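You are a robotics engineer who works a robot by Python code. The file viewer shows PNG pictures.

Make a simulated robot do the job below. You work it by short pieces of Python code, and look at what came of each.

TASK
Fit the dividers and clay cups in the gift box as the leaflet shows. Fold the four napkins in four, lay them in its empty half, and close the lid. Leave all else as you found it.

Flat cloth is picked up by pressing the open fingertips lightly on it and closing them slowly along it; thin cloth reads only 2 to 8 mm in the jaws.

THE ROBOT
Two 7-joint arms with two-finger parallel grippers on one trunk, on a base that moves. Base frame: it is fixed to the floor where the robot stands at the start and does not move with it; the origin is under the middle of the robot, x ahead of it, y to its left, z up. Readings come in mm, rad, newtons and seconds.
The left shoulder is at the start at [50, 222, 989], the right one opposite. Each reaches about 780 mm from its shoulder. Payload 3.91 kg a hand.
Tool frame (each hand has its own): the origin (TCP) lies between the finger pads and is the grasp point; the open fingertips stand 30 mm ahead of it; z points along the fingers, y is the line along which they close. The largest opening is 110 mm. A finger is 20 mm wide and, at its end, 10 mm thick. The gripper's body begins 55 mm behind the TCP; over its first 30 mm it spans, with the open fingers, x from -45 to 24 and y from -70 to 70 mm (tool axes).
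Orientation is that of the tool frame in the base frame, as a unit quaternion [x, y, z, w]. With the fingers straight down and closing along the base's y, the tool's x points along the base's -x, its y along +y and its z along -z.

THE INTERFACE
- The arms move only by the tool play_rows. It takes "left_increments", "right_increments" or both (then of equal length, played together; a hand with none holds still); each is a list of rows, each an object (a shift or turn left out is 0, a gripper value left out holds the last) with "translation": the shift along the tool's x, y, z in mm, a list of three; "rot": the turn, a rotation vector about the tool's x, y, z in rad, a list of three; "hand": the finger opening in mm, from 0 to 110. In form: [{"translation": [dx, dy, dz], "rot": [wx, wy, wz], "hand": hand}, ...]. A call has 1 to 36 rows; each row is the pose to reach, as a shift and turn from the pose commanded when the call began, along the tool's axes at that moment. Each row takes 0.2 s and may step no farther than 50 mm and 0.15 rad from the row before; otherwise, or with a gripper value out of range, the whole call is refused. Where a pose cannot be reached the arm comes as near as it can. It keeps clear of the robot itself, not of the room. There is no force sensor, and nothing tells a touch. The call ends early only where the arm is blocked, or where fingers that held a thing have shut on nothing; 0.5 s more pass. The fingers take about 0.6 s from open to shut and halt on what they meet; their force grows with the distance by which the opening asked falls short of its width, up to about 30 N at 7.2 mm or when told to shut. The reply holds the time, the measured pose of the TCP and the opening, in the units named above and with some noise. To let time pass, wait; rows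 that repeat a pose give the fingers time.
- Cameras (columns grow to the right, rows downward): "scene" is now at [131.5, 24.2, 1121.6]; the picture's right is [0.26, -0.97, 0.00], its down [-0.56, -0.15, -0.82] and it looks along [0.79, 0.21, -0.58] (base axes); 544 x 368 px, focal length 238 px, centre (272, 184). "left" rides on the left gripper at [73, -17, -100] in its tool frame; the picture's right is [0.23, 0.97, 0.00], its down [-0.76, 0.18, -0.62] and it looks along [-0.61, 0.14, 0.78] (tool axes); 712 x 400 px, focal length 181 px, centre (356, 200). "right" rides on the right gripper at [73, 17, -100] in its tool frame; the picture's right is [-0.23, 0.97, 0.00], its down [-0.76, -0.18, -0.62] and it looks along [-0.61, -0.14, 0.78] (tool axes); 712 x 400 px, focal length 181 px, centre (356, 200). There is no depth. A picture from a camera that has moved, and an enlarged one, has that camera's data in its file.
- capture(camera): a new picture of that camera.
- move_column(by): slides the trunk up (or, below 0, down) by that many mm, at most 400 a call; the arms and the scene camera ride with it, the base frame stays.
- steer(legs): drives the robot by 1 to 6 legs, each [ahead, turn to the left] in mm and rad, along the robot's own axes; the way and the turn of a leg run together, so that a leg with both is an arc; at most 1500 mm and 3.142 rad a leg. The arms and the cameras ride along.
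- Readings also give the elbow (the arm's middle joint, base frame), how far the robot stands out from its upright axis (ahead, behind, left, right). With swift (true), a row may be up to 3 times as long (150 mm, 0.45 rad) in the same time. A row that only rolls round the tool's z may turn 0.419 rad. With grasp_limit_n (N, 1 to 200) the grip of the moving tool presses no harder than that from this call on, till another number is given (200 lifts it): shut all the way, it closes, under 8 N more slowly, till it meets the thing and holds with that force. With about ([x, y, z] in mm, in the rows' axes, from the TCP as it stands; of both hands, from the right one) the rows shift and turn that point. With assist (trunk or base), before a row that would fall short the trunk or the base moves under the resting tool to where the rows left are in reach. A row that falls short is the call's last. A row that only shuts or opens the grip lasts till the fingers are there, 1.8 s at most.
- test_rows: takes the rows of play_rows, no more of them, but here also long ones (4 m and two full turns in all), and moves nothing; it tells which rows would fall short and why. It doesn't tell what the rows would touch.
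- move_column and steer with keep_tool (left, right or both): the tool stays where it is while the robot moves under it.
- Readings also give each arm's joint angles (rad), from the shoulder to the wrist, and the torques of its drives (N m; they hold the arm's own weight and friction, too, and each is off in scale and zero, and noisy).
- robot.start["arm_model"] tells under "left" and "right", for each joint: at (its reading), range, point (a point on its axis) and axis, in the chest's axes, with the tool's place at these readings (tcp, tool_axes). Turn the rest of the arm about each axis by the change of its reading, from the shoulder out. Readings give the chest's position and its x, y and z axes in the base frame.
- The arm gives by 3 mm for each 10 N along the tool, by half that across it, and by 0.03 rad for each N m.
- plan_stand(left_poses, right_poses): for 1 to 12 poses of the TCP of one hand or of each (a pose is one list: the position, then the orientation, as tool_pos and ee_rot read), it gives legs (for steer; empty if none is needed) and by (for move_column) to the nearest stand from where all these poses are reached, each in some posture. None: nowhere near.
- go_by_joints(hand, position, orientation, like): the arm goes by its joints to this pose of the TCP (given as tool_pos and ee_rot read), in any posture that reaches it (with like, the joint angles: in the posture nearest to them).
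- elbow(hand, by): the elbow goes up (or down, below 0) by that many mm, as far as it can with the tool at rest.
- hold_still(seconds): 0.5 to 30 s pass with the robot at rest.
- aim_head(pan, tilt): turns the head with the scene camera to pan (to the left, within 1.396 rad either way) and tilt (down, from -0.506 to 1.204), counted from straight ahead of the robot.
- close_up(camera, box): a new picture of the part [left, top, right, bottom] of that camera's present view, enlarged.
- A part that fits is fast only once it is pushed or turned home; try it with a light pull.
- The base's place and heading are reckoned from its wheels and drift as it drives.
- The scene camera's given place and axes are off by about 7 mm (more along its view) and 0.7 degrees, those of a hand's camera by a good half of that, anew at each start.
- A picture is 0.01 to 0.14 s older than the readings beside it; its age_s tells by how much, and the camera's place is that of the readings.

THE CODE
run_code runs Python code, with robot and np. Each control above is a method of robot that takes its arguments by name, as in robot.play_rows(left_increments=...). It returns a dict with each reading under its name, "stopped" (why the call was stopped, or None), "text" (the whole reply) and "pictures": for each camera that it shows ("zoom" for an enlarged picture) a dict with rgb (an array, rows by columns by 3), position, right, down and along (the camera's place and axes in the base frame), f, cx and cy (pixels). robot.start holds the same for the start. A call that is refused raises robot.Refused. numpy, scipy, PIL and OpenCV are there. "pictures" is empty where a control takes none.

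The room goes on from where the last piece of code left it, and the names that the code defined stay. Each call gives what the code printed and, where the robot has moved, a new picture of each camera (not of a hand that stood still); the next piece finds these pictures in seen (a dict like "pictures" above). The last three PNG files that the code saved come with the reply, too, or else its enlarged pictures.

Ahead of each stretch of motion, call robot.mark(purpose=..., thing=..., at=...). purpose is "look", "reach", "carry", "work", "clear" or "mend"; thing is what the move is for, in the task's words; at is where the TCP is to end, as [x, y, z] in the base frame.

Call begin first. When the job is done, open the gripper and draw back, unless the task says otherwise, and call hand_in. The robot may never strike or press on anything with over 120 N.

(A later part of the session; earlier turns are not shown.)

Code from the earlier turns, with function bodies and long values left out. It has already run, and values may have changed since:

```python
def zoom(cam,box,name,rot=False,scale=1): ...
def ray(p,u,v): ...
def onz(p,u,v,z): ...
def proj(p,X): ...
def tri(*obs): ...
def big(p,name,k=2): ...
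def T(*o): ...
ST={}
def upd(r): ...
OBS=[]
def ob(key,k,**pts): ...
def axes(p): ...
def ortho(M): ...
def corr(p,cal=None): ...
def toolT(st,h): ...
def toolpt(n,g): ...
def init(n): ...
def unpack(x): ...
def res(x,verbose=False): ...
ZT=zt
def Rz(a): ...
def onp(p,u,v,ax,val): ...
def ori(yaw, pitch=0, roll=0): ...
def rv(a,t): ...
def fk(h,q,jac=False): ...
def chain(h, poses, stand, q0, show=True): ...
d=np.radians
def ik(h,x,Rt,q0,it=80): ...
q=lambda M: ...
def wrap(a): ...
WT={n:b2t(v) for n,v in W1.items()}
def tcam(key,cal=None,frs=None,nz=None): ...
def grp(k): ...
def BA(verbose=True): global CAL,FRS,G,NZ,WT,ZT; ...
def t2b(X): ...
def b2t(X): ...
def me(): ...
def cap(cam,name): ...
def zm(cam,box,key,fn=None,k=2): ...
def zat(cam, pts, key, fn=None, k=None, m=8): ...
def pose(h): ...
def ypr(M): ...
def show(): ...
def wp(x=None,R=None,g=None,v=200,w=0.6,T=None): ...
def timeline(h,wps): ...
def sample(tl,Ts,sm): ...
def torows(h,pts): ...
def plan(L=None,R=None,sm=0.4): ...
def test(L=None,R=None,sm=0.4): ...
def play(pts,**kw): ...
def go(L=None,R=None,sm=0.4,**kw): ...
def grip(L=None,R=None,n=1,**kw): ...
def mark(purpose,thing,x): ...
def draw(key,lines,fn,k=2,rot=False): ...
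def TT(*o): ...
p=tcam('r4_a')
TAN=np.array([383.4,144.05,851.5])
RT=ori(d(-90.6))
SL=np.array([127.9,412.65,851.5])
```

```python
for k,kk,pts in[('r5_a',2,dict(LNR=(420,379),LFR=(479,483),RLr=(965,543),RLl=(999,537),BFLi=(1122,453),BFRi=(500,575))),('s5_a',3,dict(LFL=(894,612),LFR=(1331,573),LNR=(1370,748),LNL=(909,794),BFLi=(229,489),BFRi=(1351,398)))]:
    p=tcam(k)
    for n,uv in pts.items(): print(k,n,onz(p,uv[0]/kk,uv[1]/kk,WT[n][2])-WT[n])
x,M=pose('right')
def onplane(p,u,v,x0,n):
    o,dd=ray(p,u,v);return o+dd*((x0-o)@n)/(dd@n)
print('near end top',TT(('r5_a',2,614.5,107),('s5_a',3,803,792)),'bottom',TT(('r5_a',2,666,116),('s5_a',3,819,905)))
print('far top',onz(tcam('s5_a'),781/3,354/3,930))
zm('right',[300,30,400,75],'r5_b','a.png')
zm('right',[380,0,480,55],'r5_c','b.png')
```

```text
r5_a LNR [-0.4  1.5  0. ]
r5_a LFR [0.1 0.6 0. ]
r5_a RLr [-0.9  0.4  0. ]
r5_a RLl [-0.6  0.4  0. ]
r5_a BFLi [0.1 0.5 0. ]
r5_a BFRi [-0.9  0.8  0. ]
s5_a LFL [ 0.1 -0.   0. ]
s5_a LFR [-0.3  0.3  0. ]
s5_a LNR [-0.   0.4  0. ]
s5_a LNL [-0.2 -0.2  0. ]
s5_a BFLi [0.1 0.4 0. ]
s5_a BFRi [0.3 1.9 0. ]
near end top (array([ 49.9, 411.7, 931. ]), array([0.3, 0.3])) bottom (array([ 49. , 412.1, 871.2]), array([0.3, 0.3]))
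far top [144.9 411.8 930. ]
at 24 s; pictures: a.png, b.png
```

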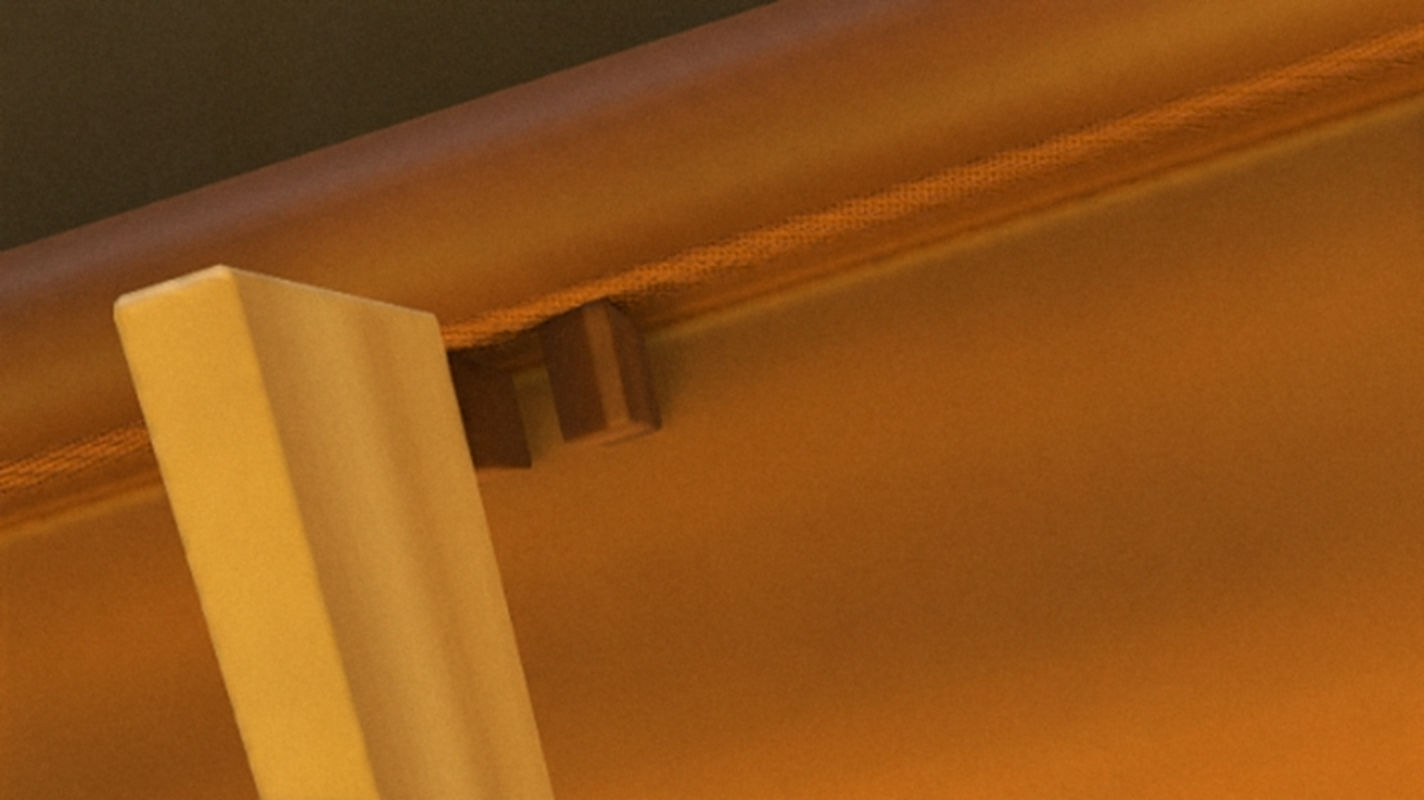

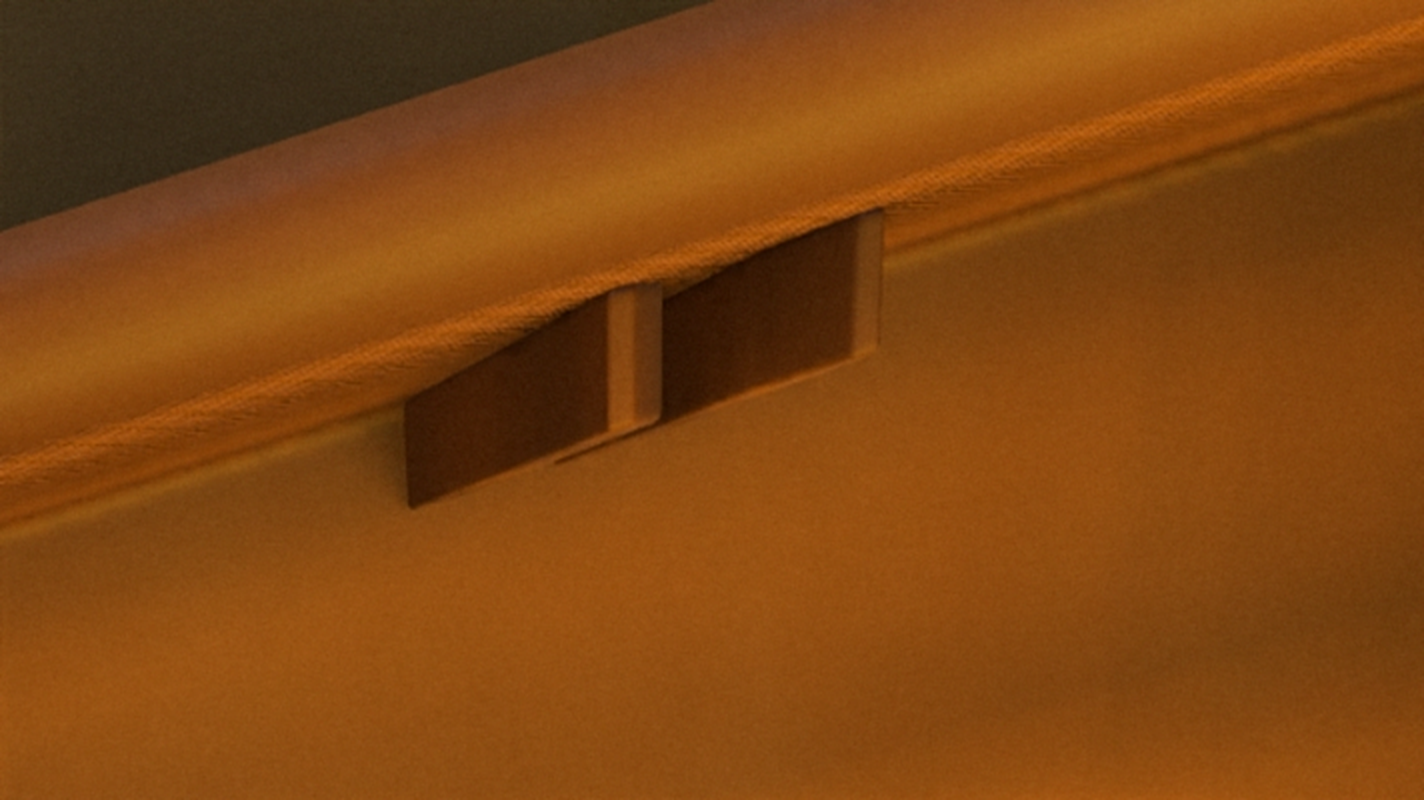

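```python
p=tcam('r5_b')
print('wall foot',onz(p,660/2,333/2,785.5),onz(p,1400/2,106/2,785.5),onz(p,20/2,528/2,785.5))
print('right rib inner foot',onz(p,531/2,467/2,785.5),'left rib outer foot',onz(p,661/2,428/2,785.5),'left rib inner edge',onz(p,565/2,441/2,828),'tip',onz(p,605/2,432/2,834.5))
print('divider end top',onz(p,114/2,303/2,931),onz(p,222/2,265/2,931),'bottom',onz(p,436/2,314/2,870))
p=tcam('r5_c');print('L rib foot',onz(p,409/2,507/2,785.5),onz(p,556/2,464/2,785.5),'tips',onz(p,655/2,420/2,834.5),onz(p,852/2,355/2,834.5))
p=tcam('r5_a');print('far wall foot',onz(p,1000/2,480/2,785.5),onz(p,600/2,556/2,785.5))
```

```text
wall foot [ 48.7 421.8 785.5] [ 48.7 476.5 785.5] [ 48.7 370.8 785.5]
right rib inner foot [ 54.1 410.2 785.5] left rib outer foot [ 54.1 420.5 785.5] left rib inner edge [ 54.1 416.  828. ] tip [ 54.4 418.9 834.5]
divider end top [ 49.9 410.1 931. ] [ 49.9 413.7 931. ] bottom [ 48.9 413.9 870. ]
L rib foot [ 54.  486.7 785.5] [ 54.1 497.  785.5] tips [ 54.4 489.4 834.5] [ 54.1 500.2 834.5]
far wall foot [209.7 518.4 785.5] [207.2 311.6 785.5]
at 24 s; pictures: none, as the robot has not moved
```

```python
SL=np.array([128.8,413.1,850.]);RS=ori(0,d(0.3))
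mark('carry','tan divider',SL)
tq0=np.array(ST['right_joint torques'])
go(R=[wp(SL+[0,0,78],RS,v=30),wp(SL+[0,0,35],v=45),wp(SL+[0,0,4],v=35)]);show();print(np.array(ST['right_joint torques'])-tq0)
zat('right',[[41,380,855],[215,380,855],[41,450,855],[215,450,855],[215,412,850],[45,412,850],[41,412,780]],'r6_a','a.png')
zat('scene',[[41,340,780],[215,480,855],[41,480,855],[215,412,860],[41,412,860]],'s6_a','b.png')
```

```text
left [ 208.8  743.  1149.9] ypr [0.2 0.1 0. ] w 110.0 q [-0.46, 2.25, 0.54, 1.71, 2.16, -1.47, 0.45]
right [128.5 413.6 854.6] ypr [-0.1  0.5  0.1] w 3.5 q [1.59, 0.13, -2.09, 1.8, -1.69, 1.07, -1.44]
t 26.6 chest [-208.9  403.6 1190.2] stopped None
[-0.1 -0.6 -0.2  0.8 -0.1 -0.   0.1]
at 27 s; pictures: scene, right, a.png, b.png
```

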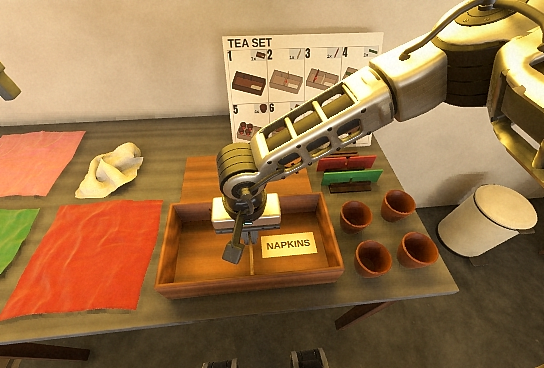

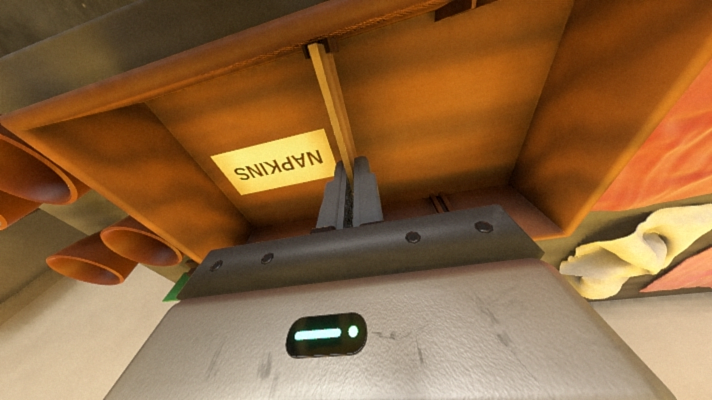

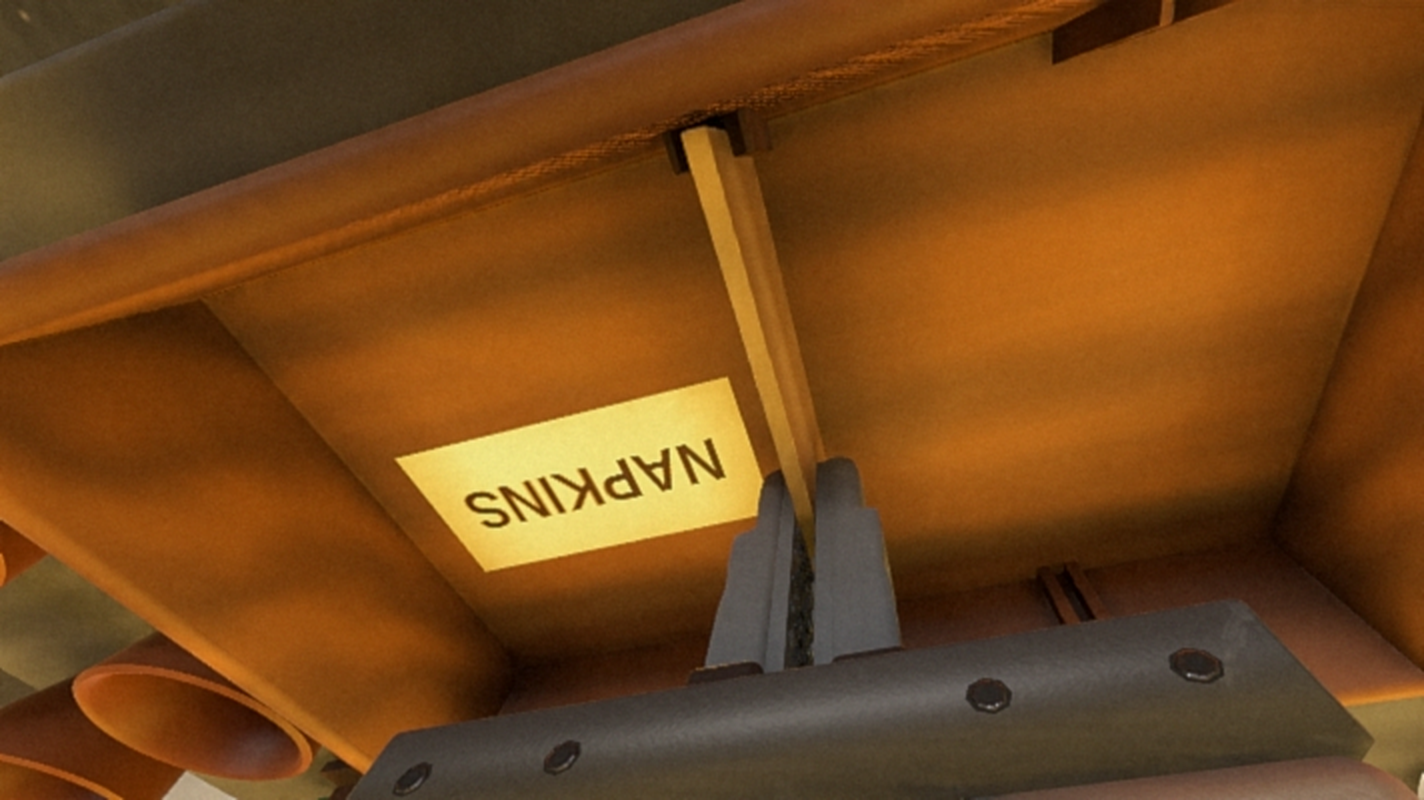

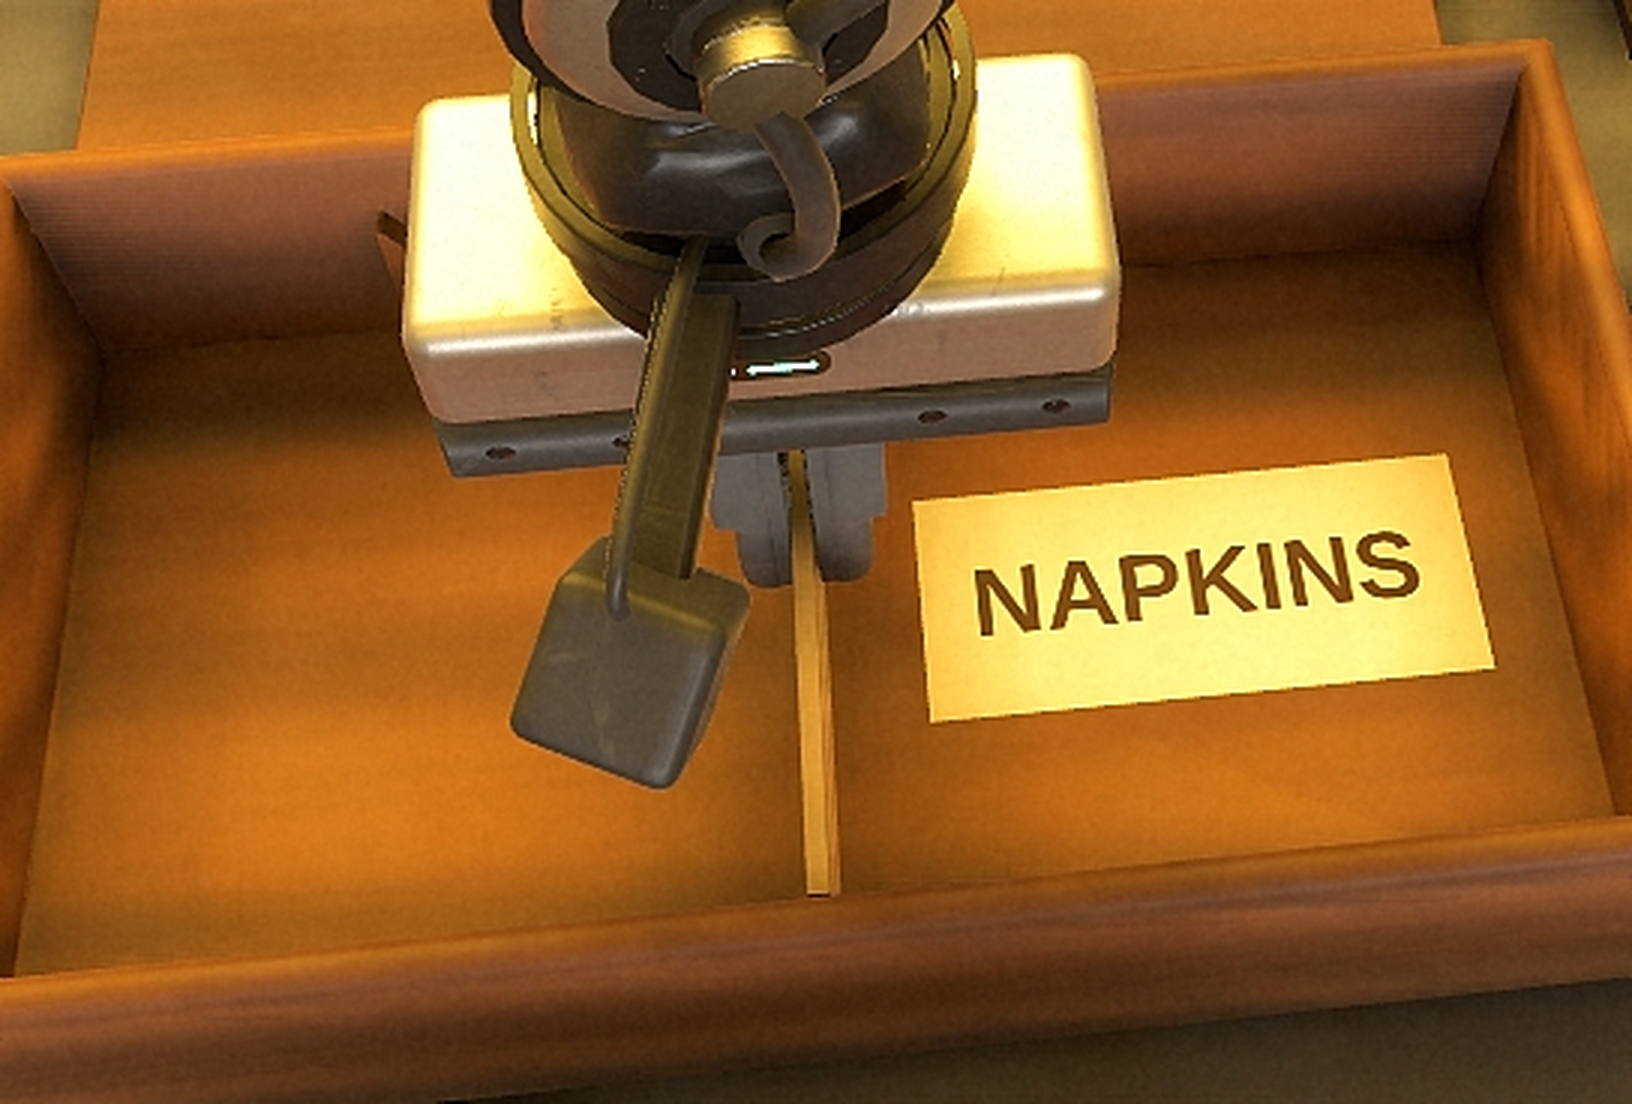

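```python
def force(h,tq0):
    q=ST[h+'_joint angles'];x,M,J,P=fk(h,q,True);dt=np.array(ST[h+'_joint torques'])-tq0
    return np.linalg.lstsq(J[:3].T/1000,dt,rcond=None)[0]   # force that the hand exerts, chest axes
def tq(h): return np.array(ST[h+'_joint torques'])
tq0=tq('right')
mark('work','tan divider',SL)
go(R=[wp([128.6,413.2,847.5],RS,v=15)]);show();print(force('right',tq0))
zat('right',[[41,400,855],[100,400,855],[41,430,855],[100,430,855],[41,412,780]],'r7_a','a.png')
```

```text
right off by [0.4 0.4 2. ] 0.4 deg
left [ 208.6  742.8 1150.1] ypr [0.2 0.1 0. ] w 110.0 q [-0.46, 2.25, 0.54, 1.71, 2.16, -1.47, 0.45]
right [129.  413.6 849.5] ypr [0.3 0.5 0.1] w 3.5 q [1.58, 0.12, -2.09, 1.79, -1.7, 1.06, -1.45]
t 27.6 chest [-209.1  403.6 1190.3] stopped None
[-0.3  1.  -4.7]
at 28 s; pictures: scene, right, a.png
```

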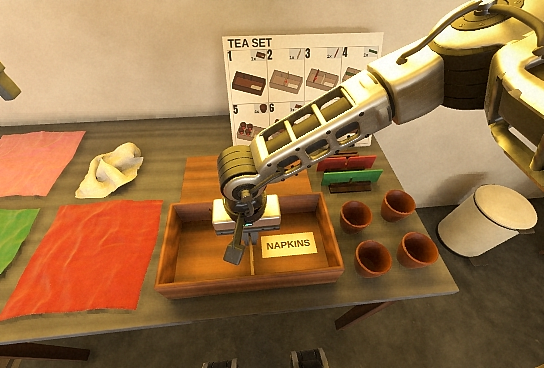

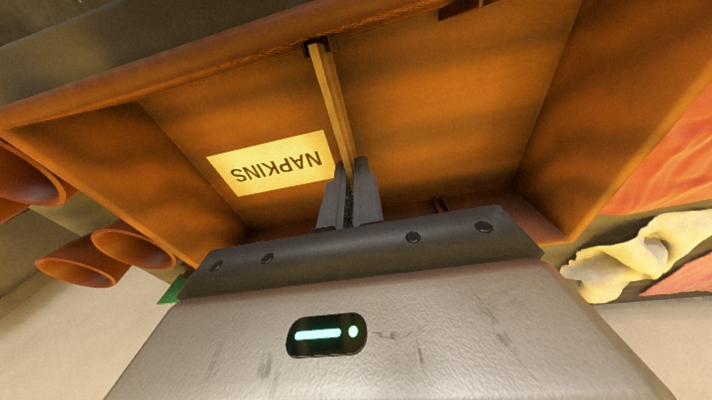

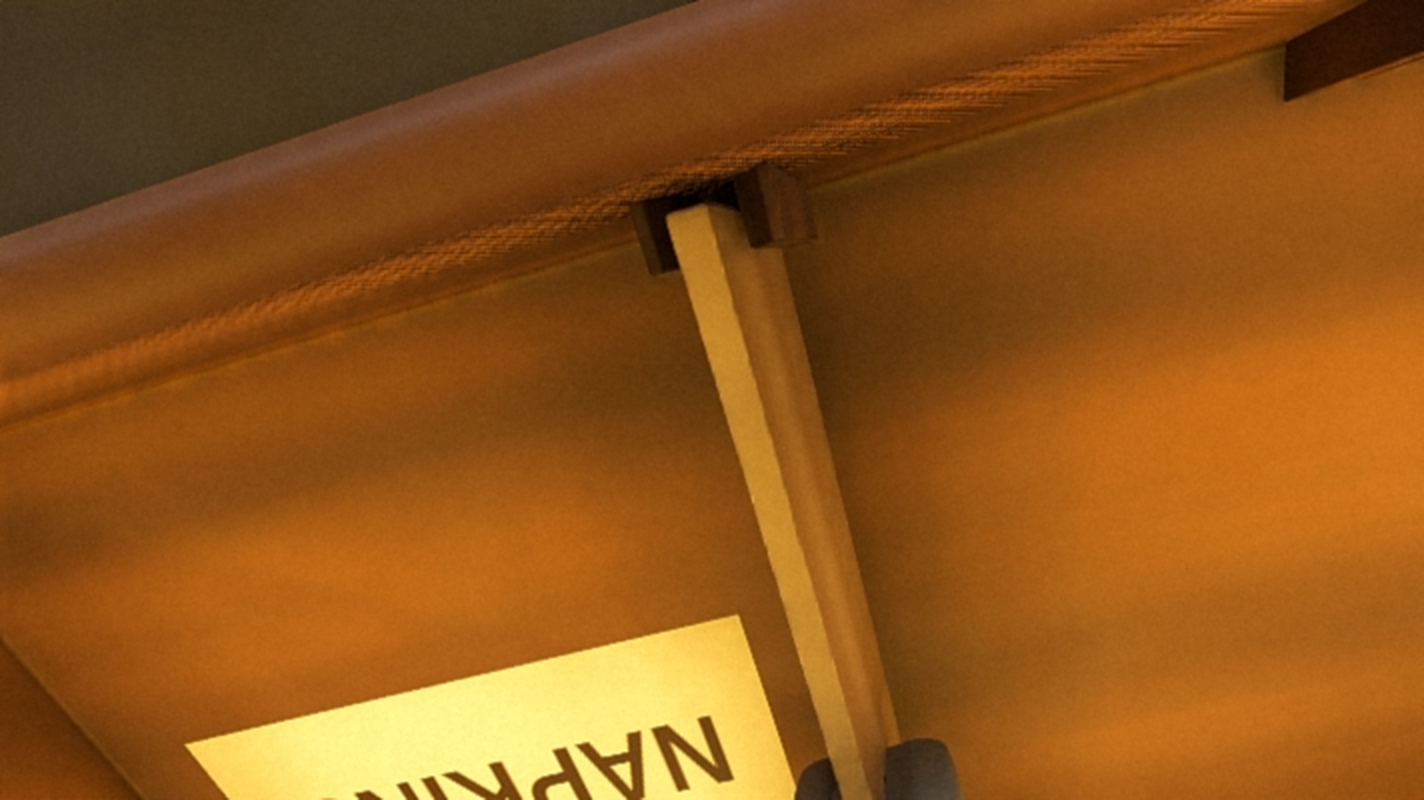

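```python
RED=np.array([333.6,144.45,840.]);RR=ori(d(-90.7))
mark('clear','tan divider',SL+[0,0,70])
grip(R=24)
mark('reach','red divider',RED)
go(R=[wp(SL+[0,0,75],v=130),wp(RED+[-10,12,95],RR),wp(RED+[0,0,45],v=110)]);show()
zat('right',[[335,60,835],[335,230,835],[280,230,780],[280,60,780],[390,230,780]],'r8_a','a.png')
zat('scene',[[41,340,780],[215,520,855],[41,520,855],[215,340,860],[41,412,860]],'s8_a','b.png')
```

```text
width 110.0 24.6 None
left [ 209.   743.  1149.8] ypr [0.2 0.1 0. ] w 110.0 q [-0.46, 2.25, 0.54, 1.71, 2.16, -1.48, 0.45]
right [333.9 144.7 885.8] ypr [-90.9   0.3  -0.1] w 24.6 q [1.61, 0.6, -2.07, 1.2, -1.35, 1.15, -1.02]
t 32.7 chest [-208.8  403.6 1188.5] stopped None
at 33 s; pictures: scene, right, a.png, b.png
```

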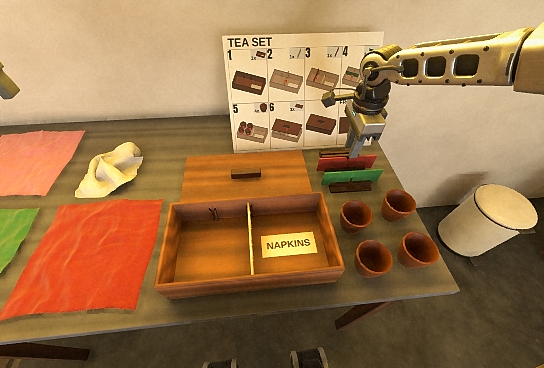

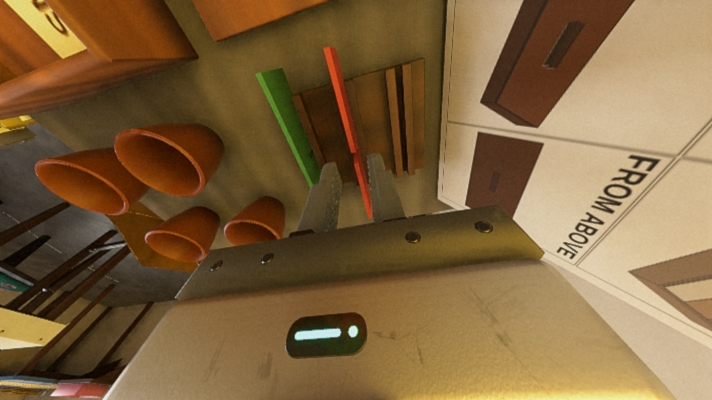

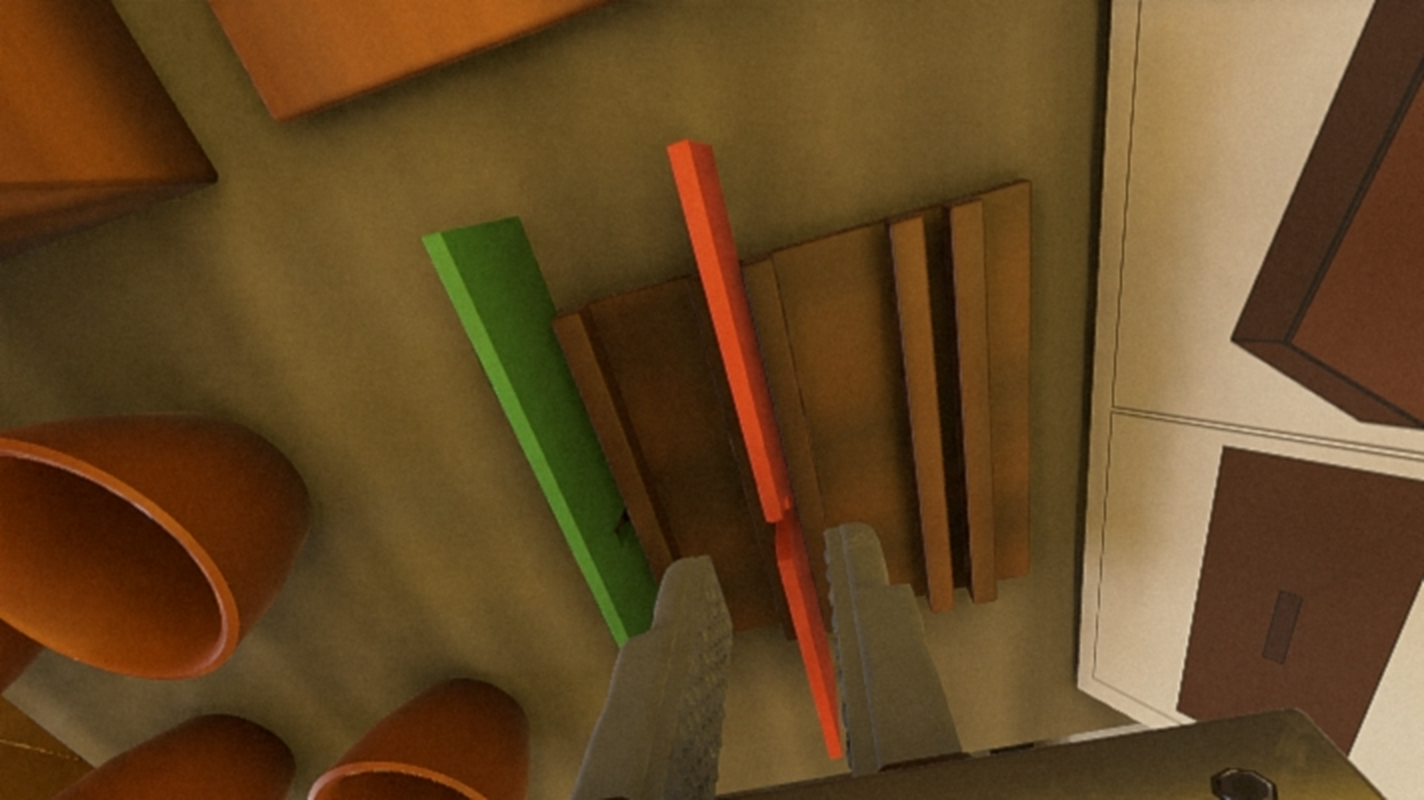

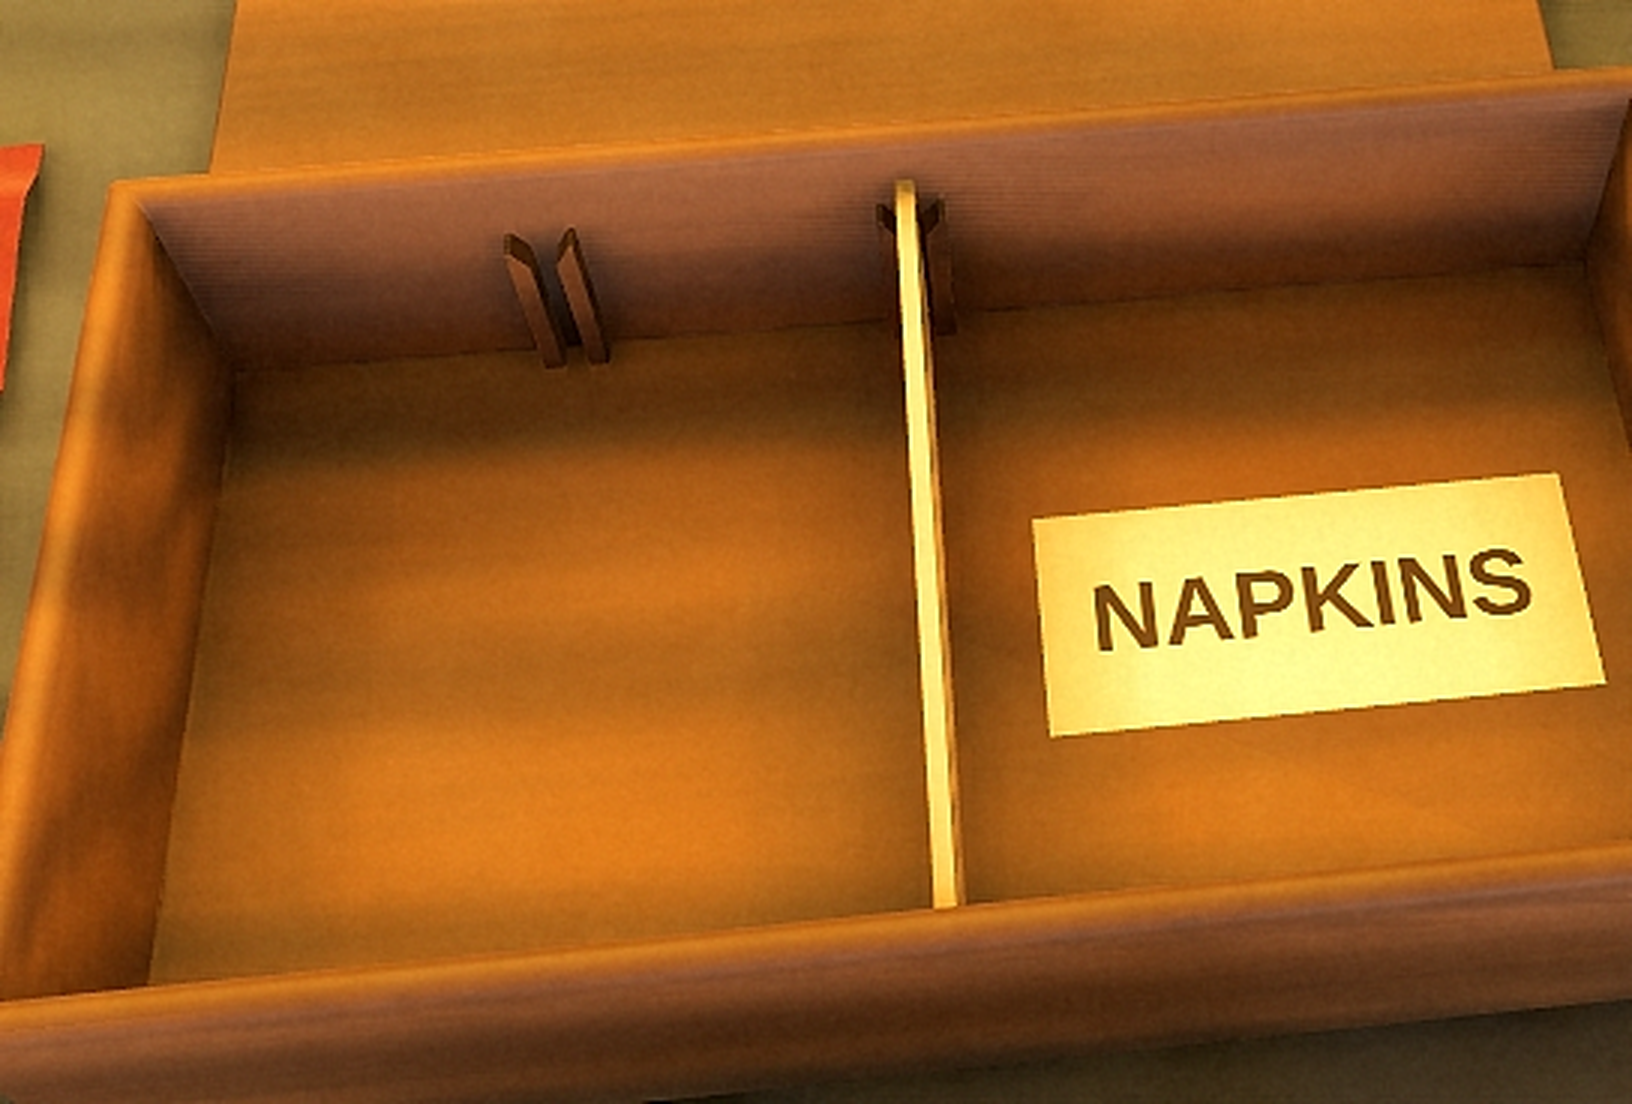

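```python
p=tcam('r8_a');a=onz(p,677/2,143/2,835.2);b=onz(p,835/2,757/2,835.2);print(a,b,onz(p,431/2,235/2,834.8))
c=(a+b)/2;print(c,np.degrees(np.arctan2(a[0]-b[0],a[1]-b[1])))
RED=np.array([c[0]+0.2,(c[1]+144.45)/2,840.])
assert np.linalg.norm(RED[:2]-[333.6,144.45])<2
mark('reach','red divider',RED)
go(R=[wp(RED,RR,v=80)])
grip(R=0,grasp_limit_n=22);show();xg=pose('right')[0]
SL=np.array([128.8,494.4,838.5])
mark('carry','red divider',SL)
if 1<ST['right_gripper_width']<6:
    go(R=[wp(RED+[0,0,45],v=80),wp(RED+[-8,10,110],v=160),wp(SL+[8,-14,112],RS),wp(SL+[0,0,82],v=90)]);show()
    zat('right',[[41,440,855],[215,440,855],[41,540,855],[215,540,855],[215,494,930],[45,494,920],[41,494,780]],'r9_a','a.png')
    zat('scene',[[41,400,780],[215,580,855],[41,580,855],[215,412,920],[41,412,920]],'s9_a','b.png')
    zm('right',[290,25,390,80],'r9_b','c.png')
```

```text
[334.  222.8 835.2] [332.1  67.1 835.2] [284.  221.3 834.8]
[333.1 145.  835.2] 0.6889775323478816
width 110.0 3.5 None
left [ 208.8  742.9 1149.9] ypr [0.2 0.1 0. ] w 110.0 q [-0.46, 2.25, 0.54, 1.71, 2.16, -1.47, 0.45]
right [333.1 145.5 840.3] ypr [-90.3  -0.2  -0. ] w 3.5 q [1.52, 0.56, -2.09, 1.11, -1.35, 1.06, -1.06]
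t 35.6 chest [-208.9  403.6 1190.5] stopped None
left [ 208.9  742.9 1149.9] ypr [0.2 0.1 0. ] w 110.0 q [-0.46, 2.25, 0.54, 1.71, 2.16, -1.48, 0.44]
right [129.2 494.9 919.6] ypr [-0.1  0.5 -0.1] w 3.5 q [1.69, -0.09, -1.94, 1.63, -1.48, 1.19, -1.46]
t 40.4 chest [-208.9  403.6 1187.9] stopped None
at 40 s; pictures: scene, right, a.png, b.png, c.png
```

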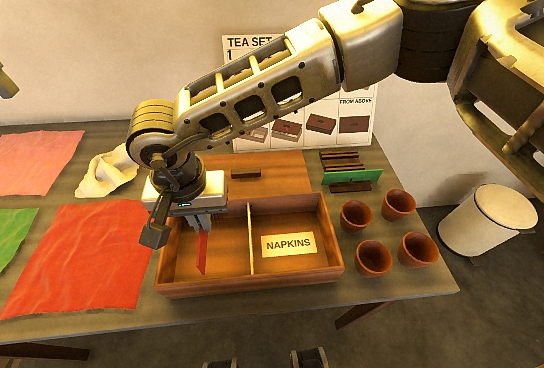

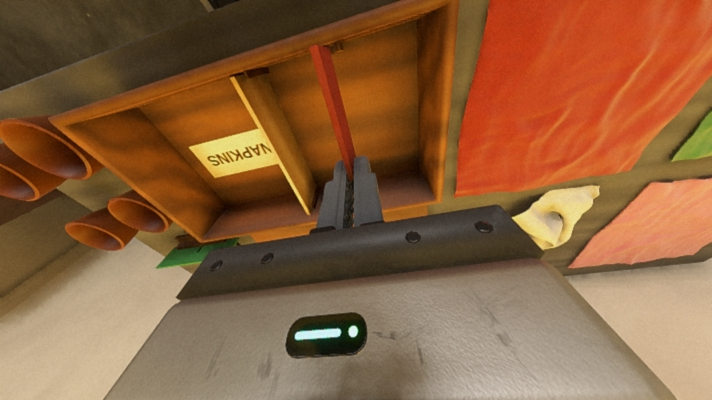

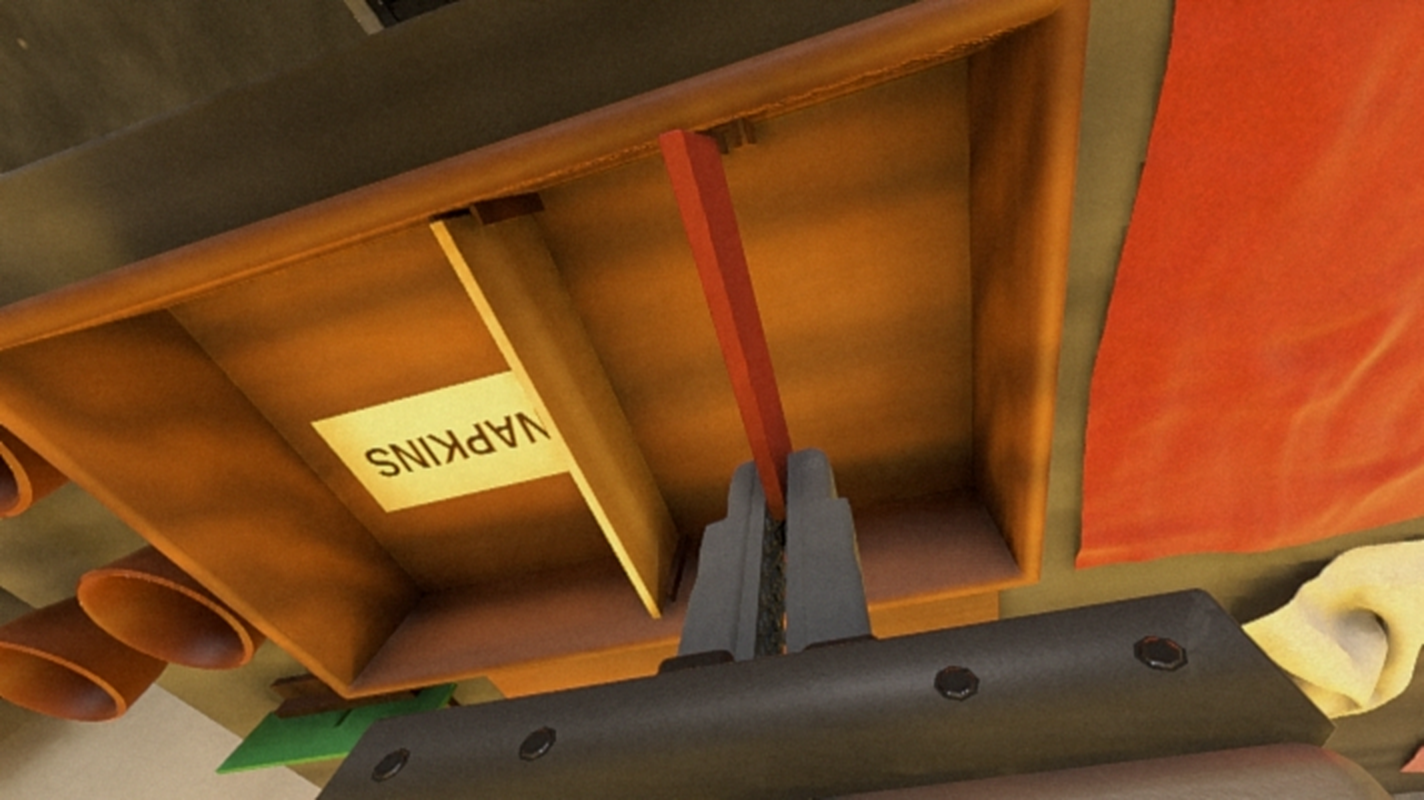

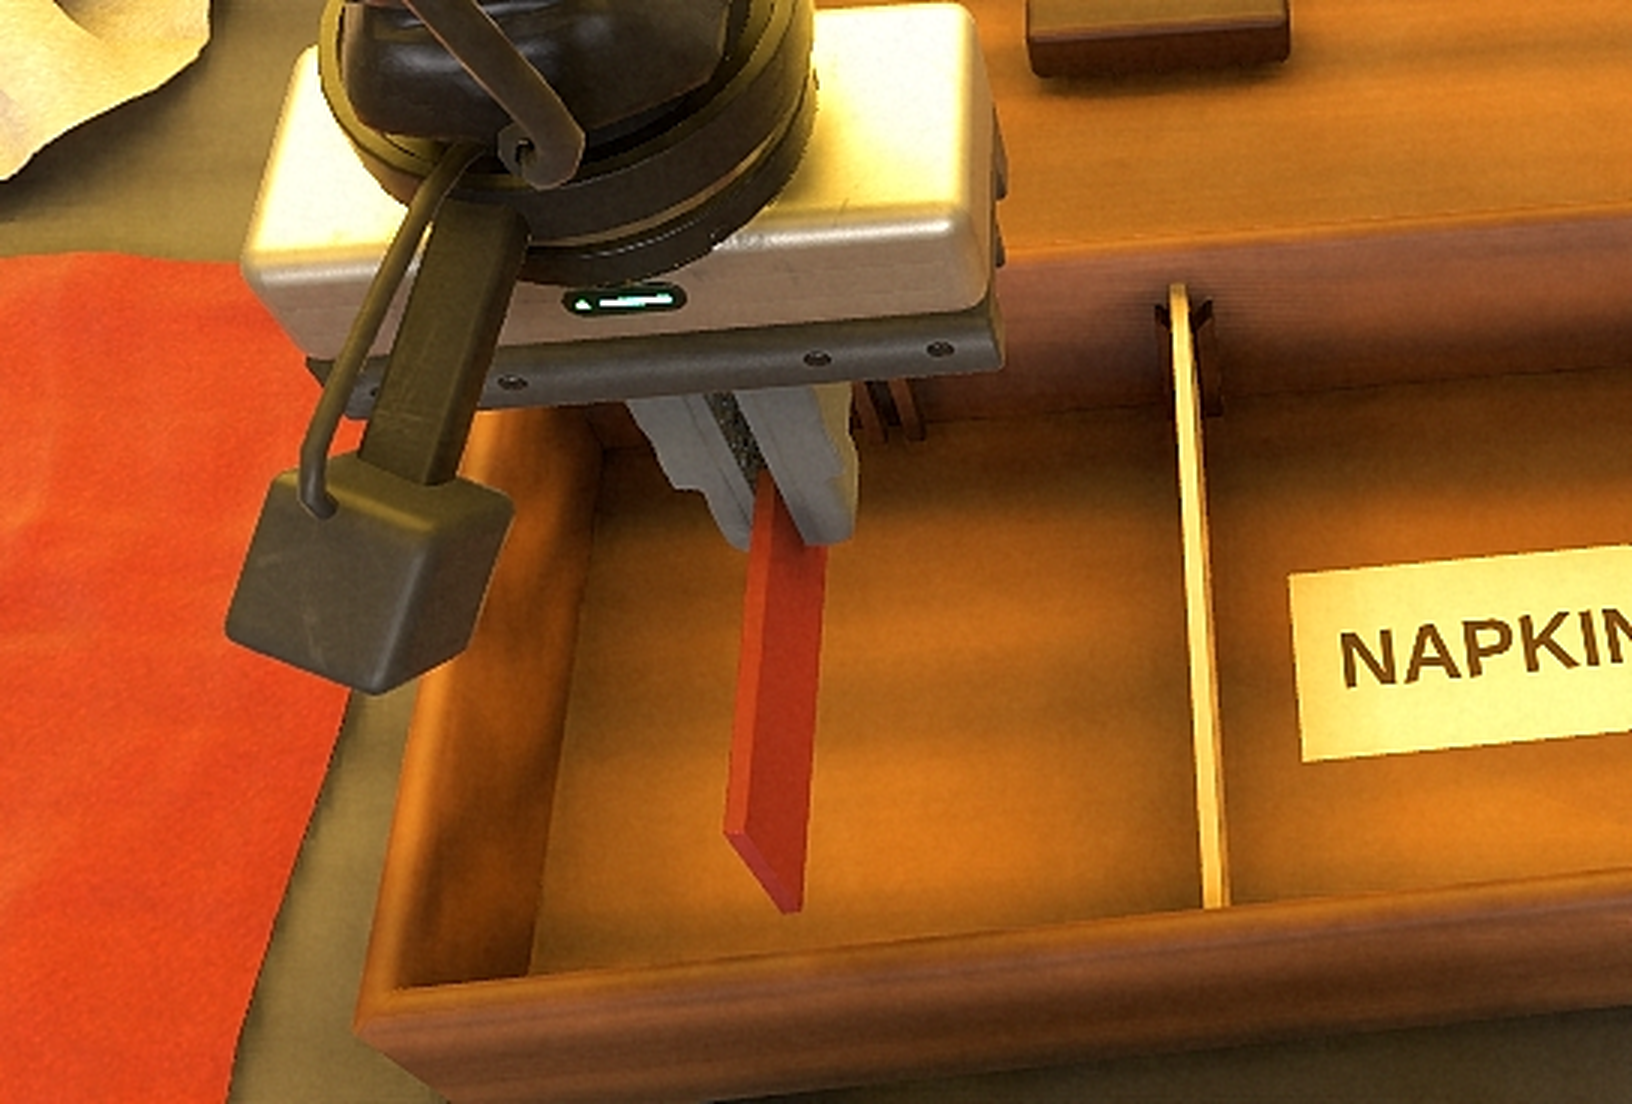

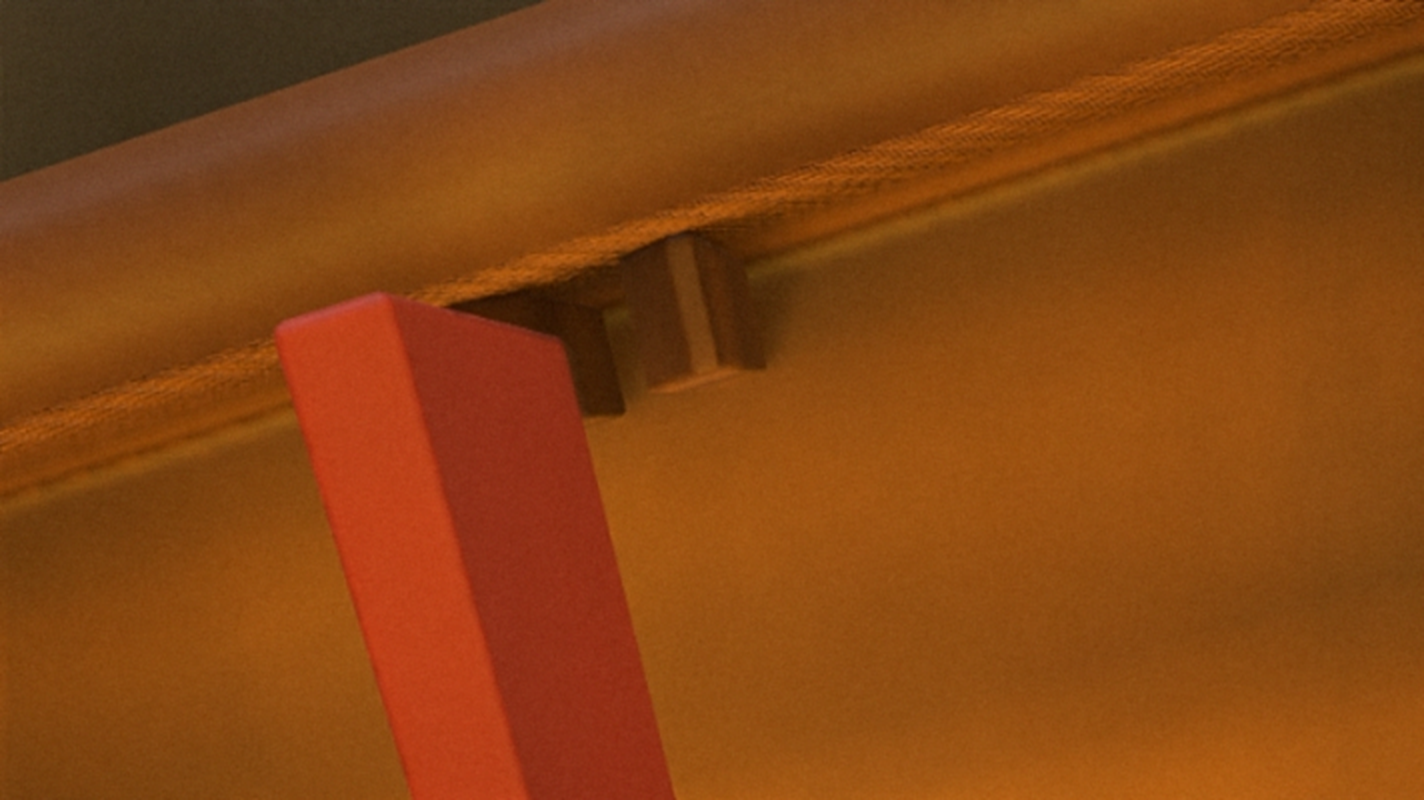

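```python
a,_=TT(('r9_b',2,329,309),('s9_a',3,733,832));print('top',a,_)
b,_=TT(('r9_a',2,710,141),('s9_a',3,793,912));print('bottom',b,_)
p=tcam('r9_b')
print('wall foot',onz(p,755/2,267/2,785.5),'rib inner',onz(p,625/2,414/2,785.5),onz(p,647/2,391/2,828),'outer',onz(p,765/2,368/2,785.5))
print(onz(p,275/2,326/2,a[2]),onz(p,382/2,291/2,a[2]),onz(p,564/2,340/2,a[2]-49))
p=tcam('r9_a');print('tan ends',onz(p,435/2,222/2,846),onz(p,657/2,616/2,846),'left wall foot',onz(p,970/2,100/2,785.5),onz(p,973/2,480/2,785.5))
```

```text
top [ 51.7 494.8 912.9] [0.2 0.2]
bottom [ 52.4 494.8 864. ] [0.5 0.5]
wall foot [ 48.6 502.4 785.5] rib inner [ 54.  491.3 785.5] [ 54.  496.8 828. ] outer [ 53.9 501.6 785.5]
[ 51.5 493.1 912.9] [ 51.5 496.7 912.9] [ 52.1 496.7 863.9]
tan ends [ 50.4 413.5 846. ] [204.8 414.9 846. ] left wall foot [ 59.  573.4 785.5] [204.1 572.2 785.5]
at 40 s; pictures: none, as the robot has not moved
```

```python
SL=np.array([128.1,494.1,840.]);RS2=ori(0,d(-0.2))
mark('carry','red divider',SL)
tq0=tq('right')
go(R=[wp(SL+[0,0,75],RS2,v=30),wp(SL+[0,0,35],v=45),wp(SL+[0,0,3],v=35)]);show();print(force('right',tq0))
x,_=pose('right')
if abs(x[2]-843)<1.8:
    tq0=tq('right');mark('work','red divider',SL)
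    go(R=[wp(SL+[0,0,-3],RS2,v=15)]);show();print(force('right',tq0))
zat('right',[[41,440,855],[215,440,855],[41,540,855],[215,540,855],[215,494,850],[45,494,850],[41,494,780]],'r10_a','a.png')
```

```text
left [ 208.8  743.  1149.9] ypr [0.2 0.1 0. ] w 110.0 q [-0.46, 2.25, 0.54, 1.71, 2.16, -1.48, 0.44]
right [128.4 494.  842.9] ypr [-0.3  0.  -0.1] w 3.5 q [1.53, -0.13, -2.06, 1.52, -1.59, 1.09, -1.47]
t 43.1 chest [-208.9  403.6 1187.9] stopped None
[-0.7  0.5 -0.8]
right off by [0.6 0.1 1.4] 0.3 deg
left [ 208.5  742.8 1150.1] ypr [0.2 0.1 0. ] w 110.0 q [-0.46, 2.25, 0.54, 1.71, 2.16, -1.48, 0.45]
right [128.7 494.2 838.4] ypr [ 0.3 -0.2 -0. ] w 3.5 q [1.52, -0.13, -2.06, 1.51, -1.59, 1.08, -1.48]
t 44.0 chest [-209.2  403.5 1188. ] stopped None
[-1.1 -0.8 -0.3]
at 44 s; pictures: scene, right, a.png
```

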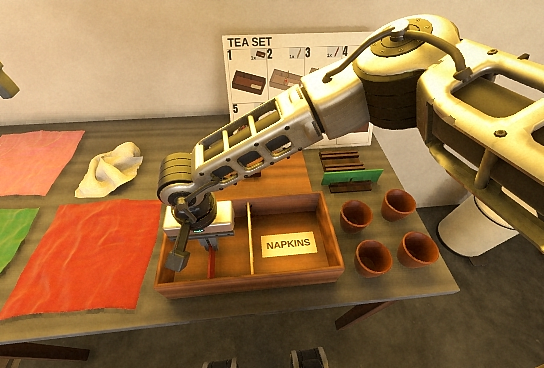

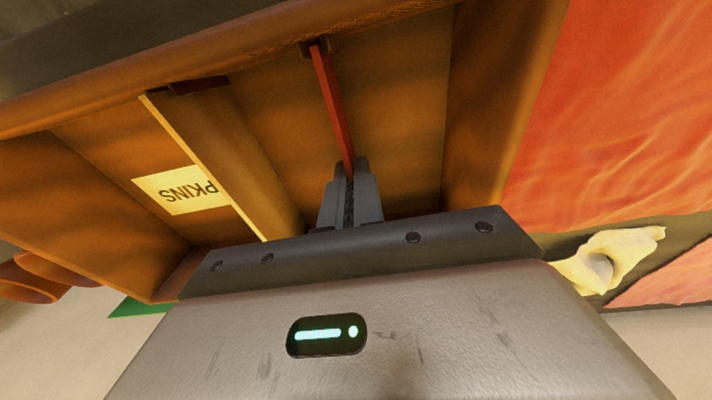

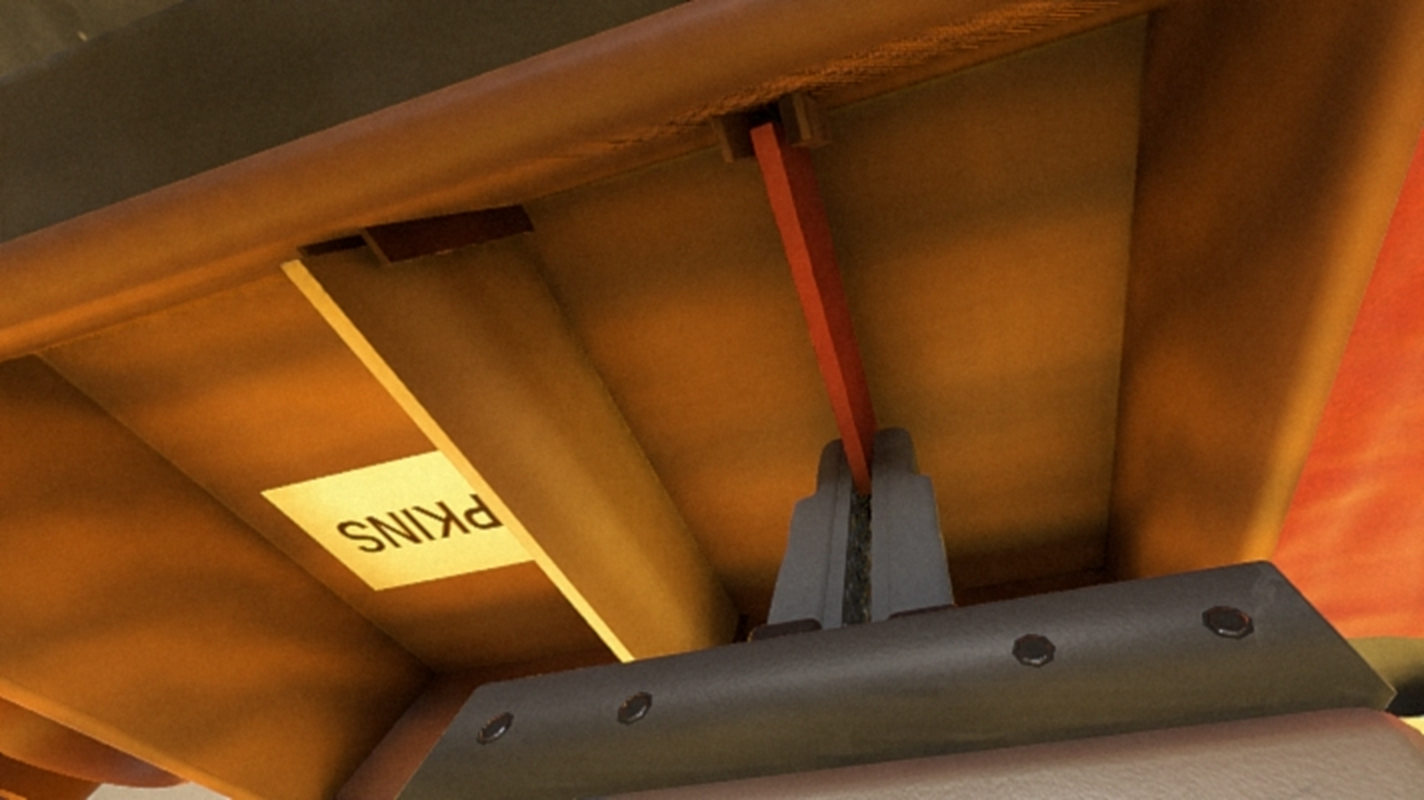

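```python
GRN=np.array([283.3,121.,841.]);RG=ori(d(-90.7))
mark('clear','red divider',SL+[0,0,70])
grip(R=24)
mark('reach','green divider',GRN)
go(R=[wp(SL+[0,0,80],v=130),wp(GRN+[-10,14,95],RG),wp(GRN+[0,0,45],v=110)]);show()
zat('right',[[285,60,835],[285,230,835],[240,230,780],[240,60,780],[340,230,780]],'r11_a','a.png')
zat('scene',[[41,400,780],[215,585,855],[41,585,855],[215,400,860],[41,412,860]],'s11_a','b.png')
```

```text
width 110.0 23.8 None
right off by [-1.3 -0.4 -2.1] 0.5 deg
left [ 208.8  743.  1149.9] ypr [0.2 0.1 0. ] w 110.0 q [-0.46, 2.25, 0.54, 1.71, 2.16, -1.47, 0.45]
right [282.  120.6 883.9] ypr [-91.1  -0.3  -0. ] w 23.8 q [1.69, 0.79, -2.15, 1.48, -1.43, 1.09, -0.92]
t 49.1 chest [-208.9  403.6 1189.6] stopped None
at 49 s; pictures: scene, right, a.png, b.png
```

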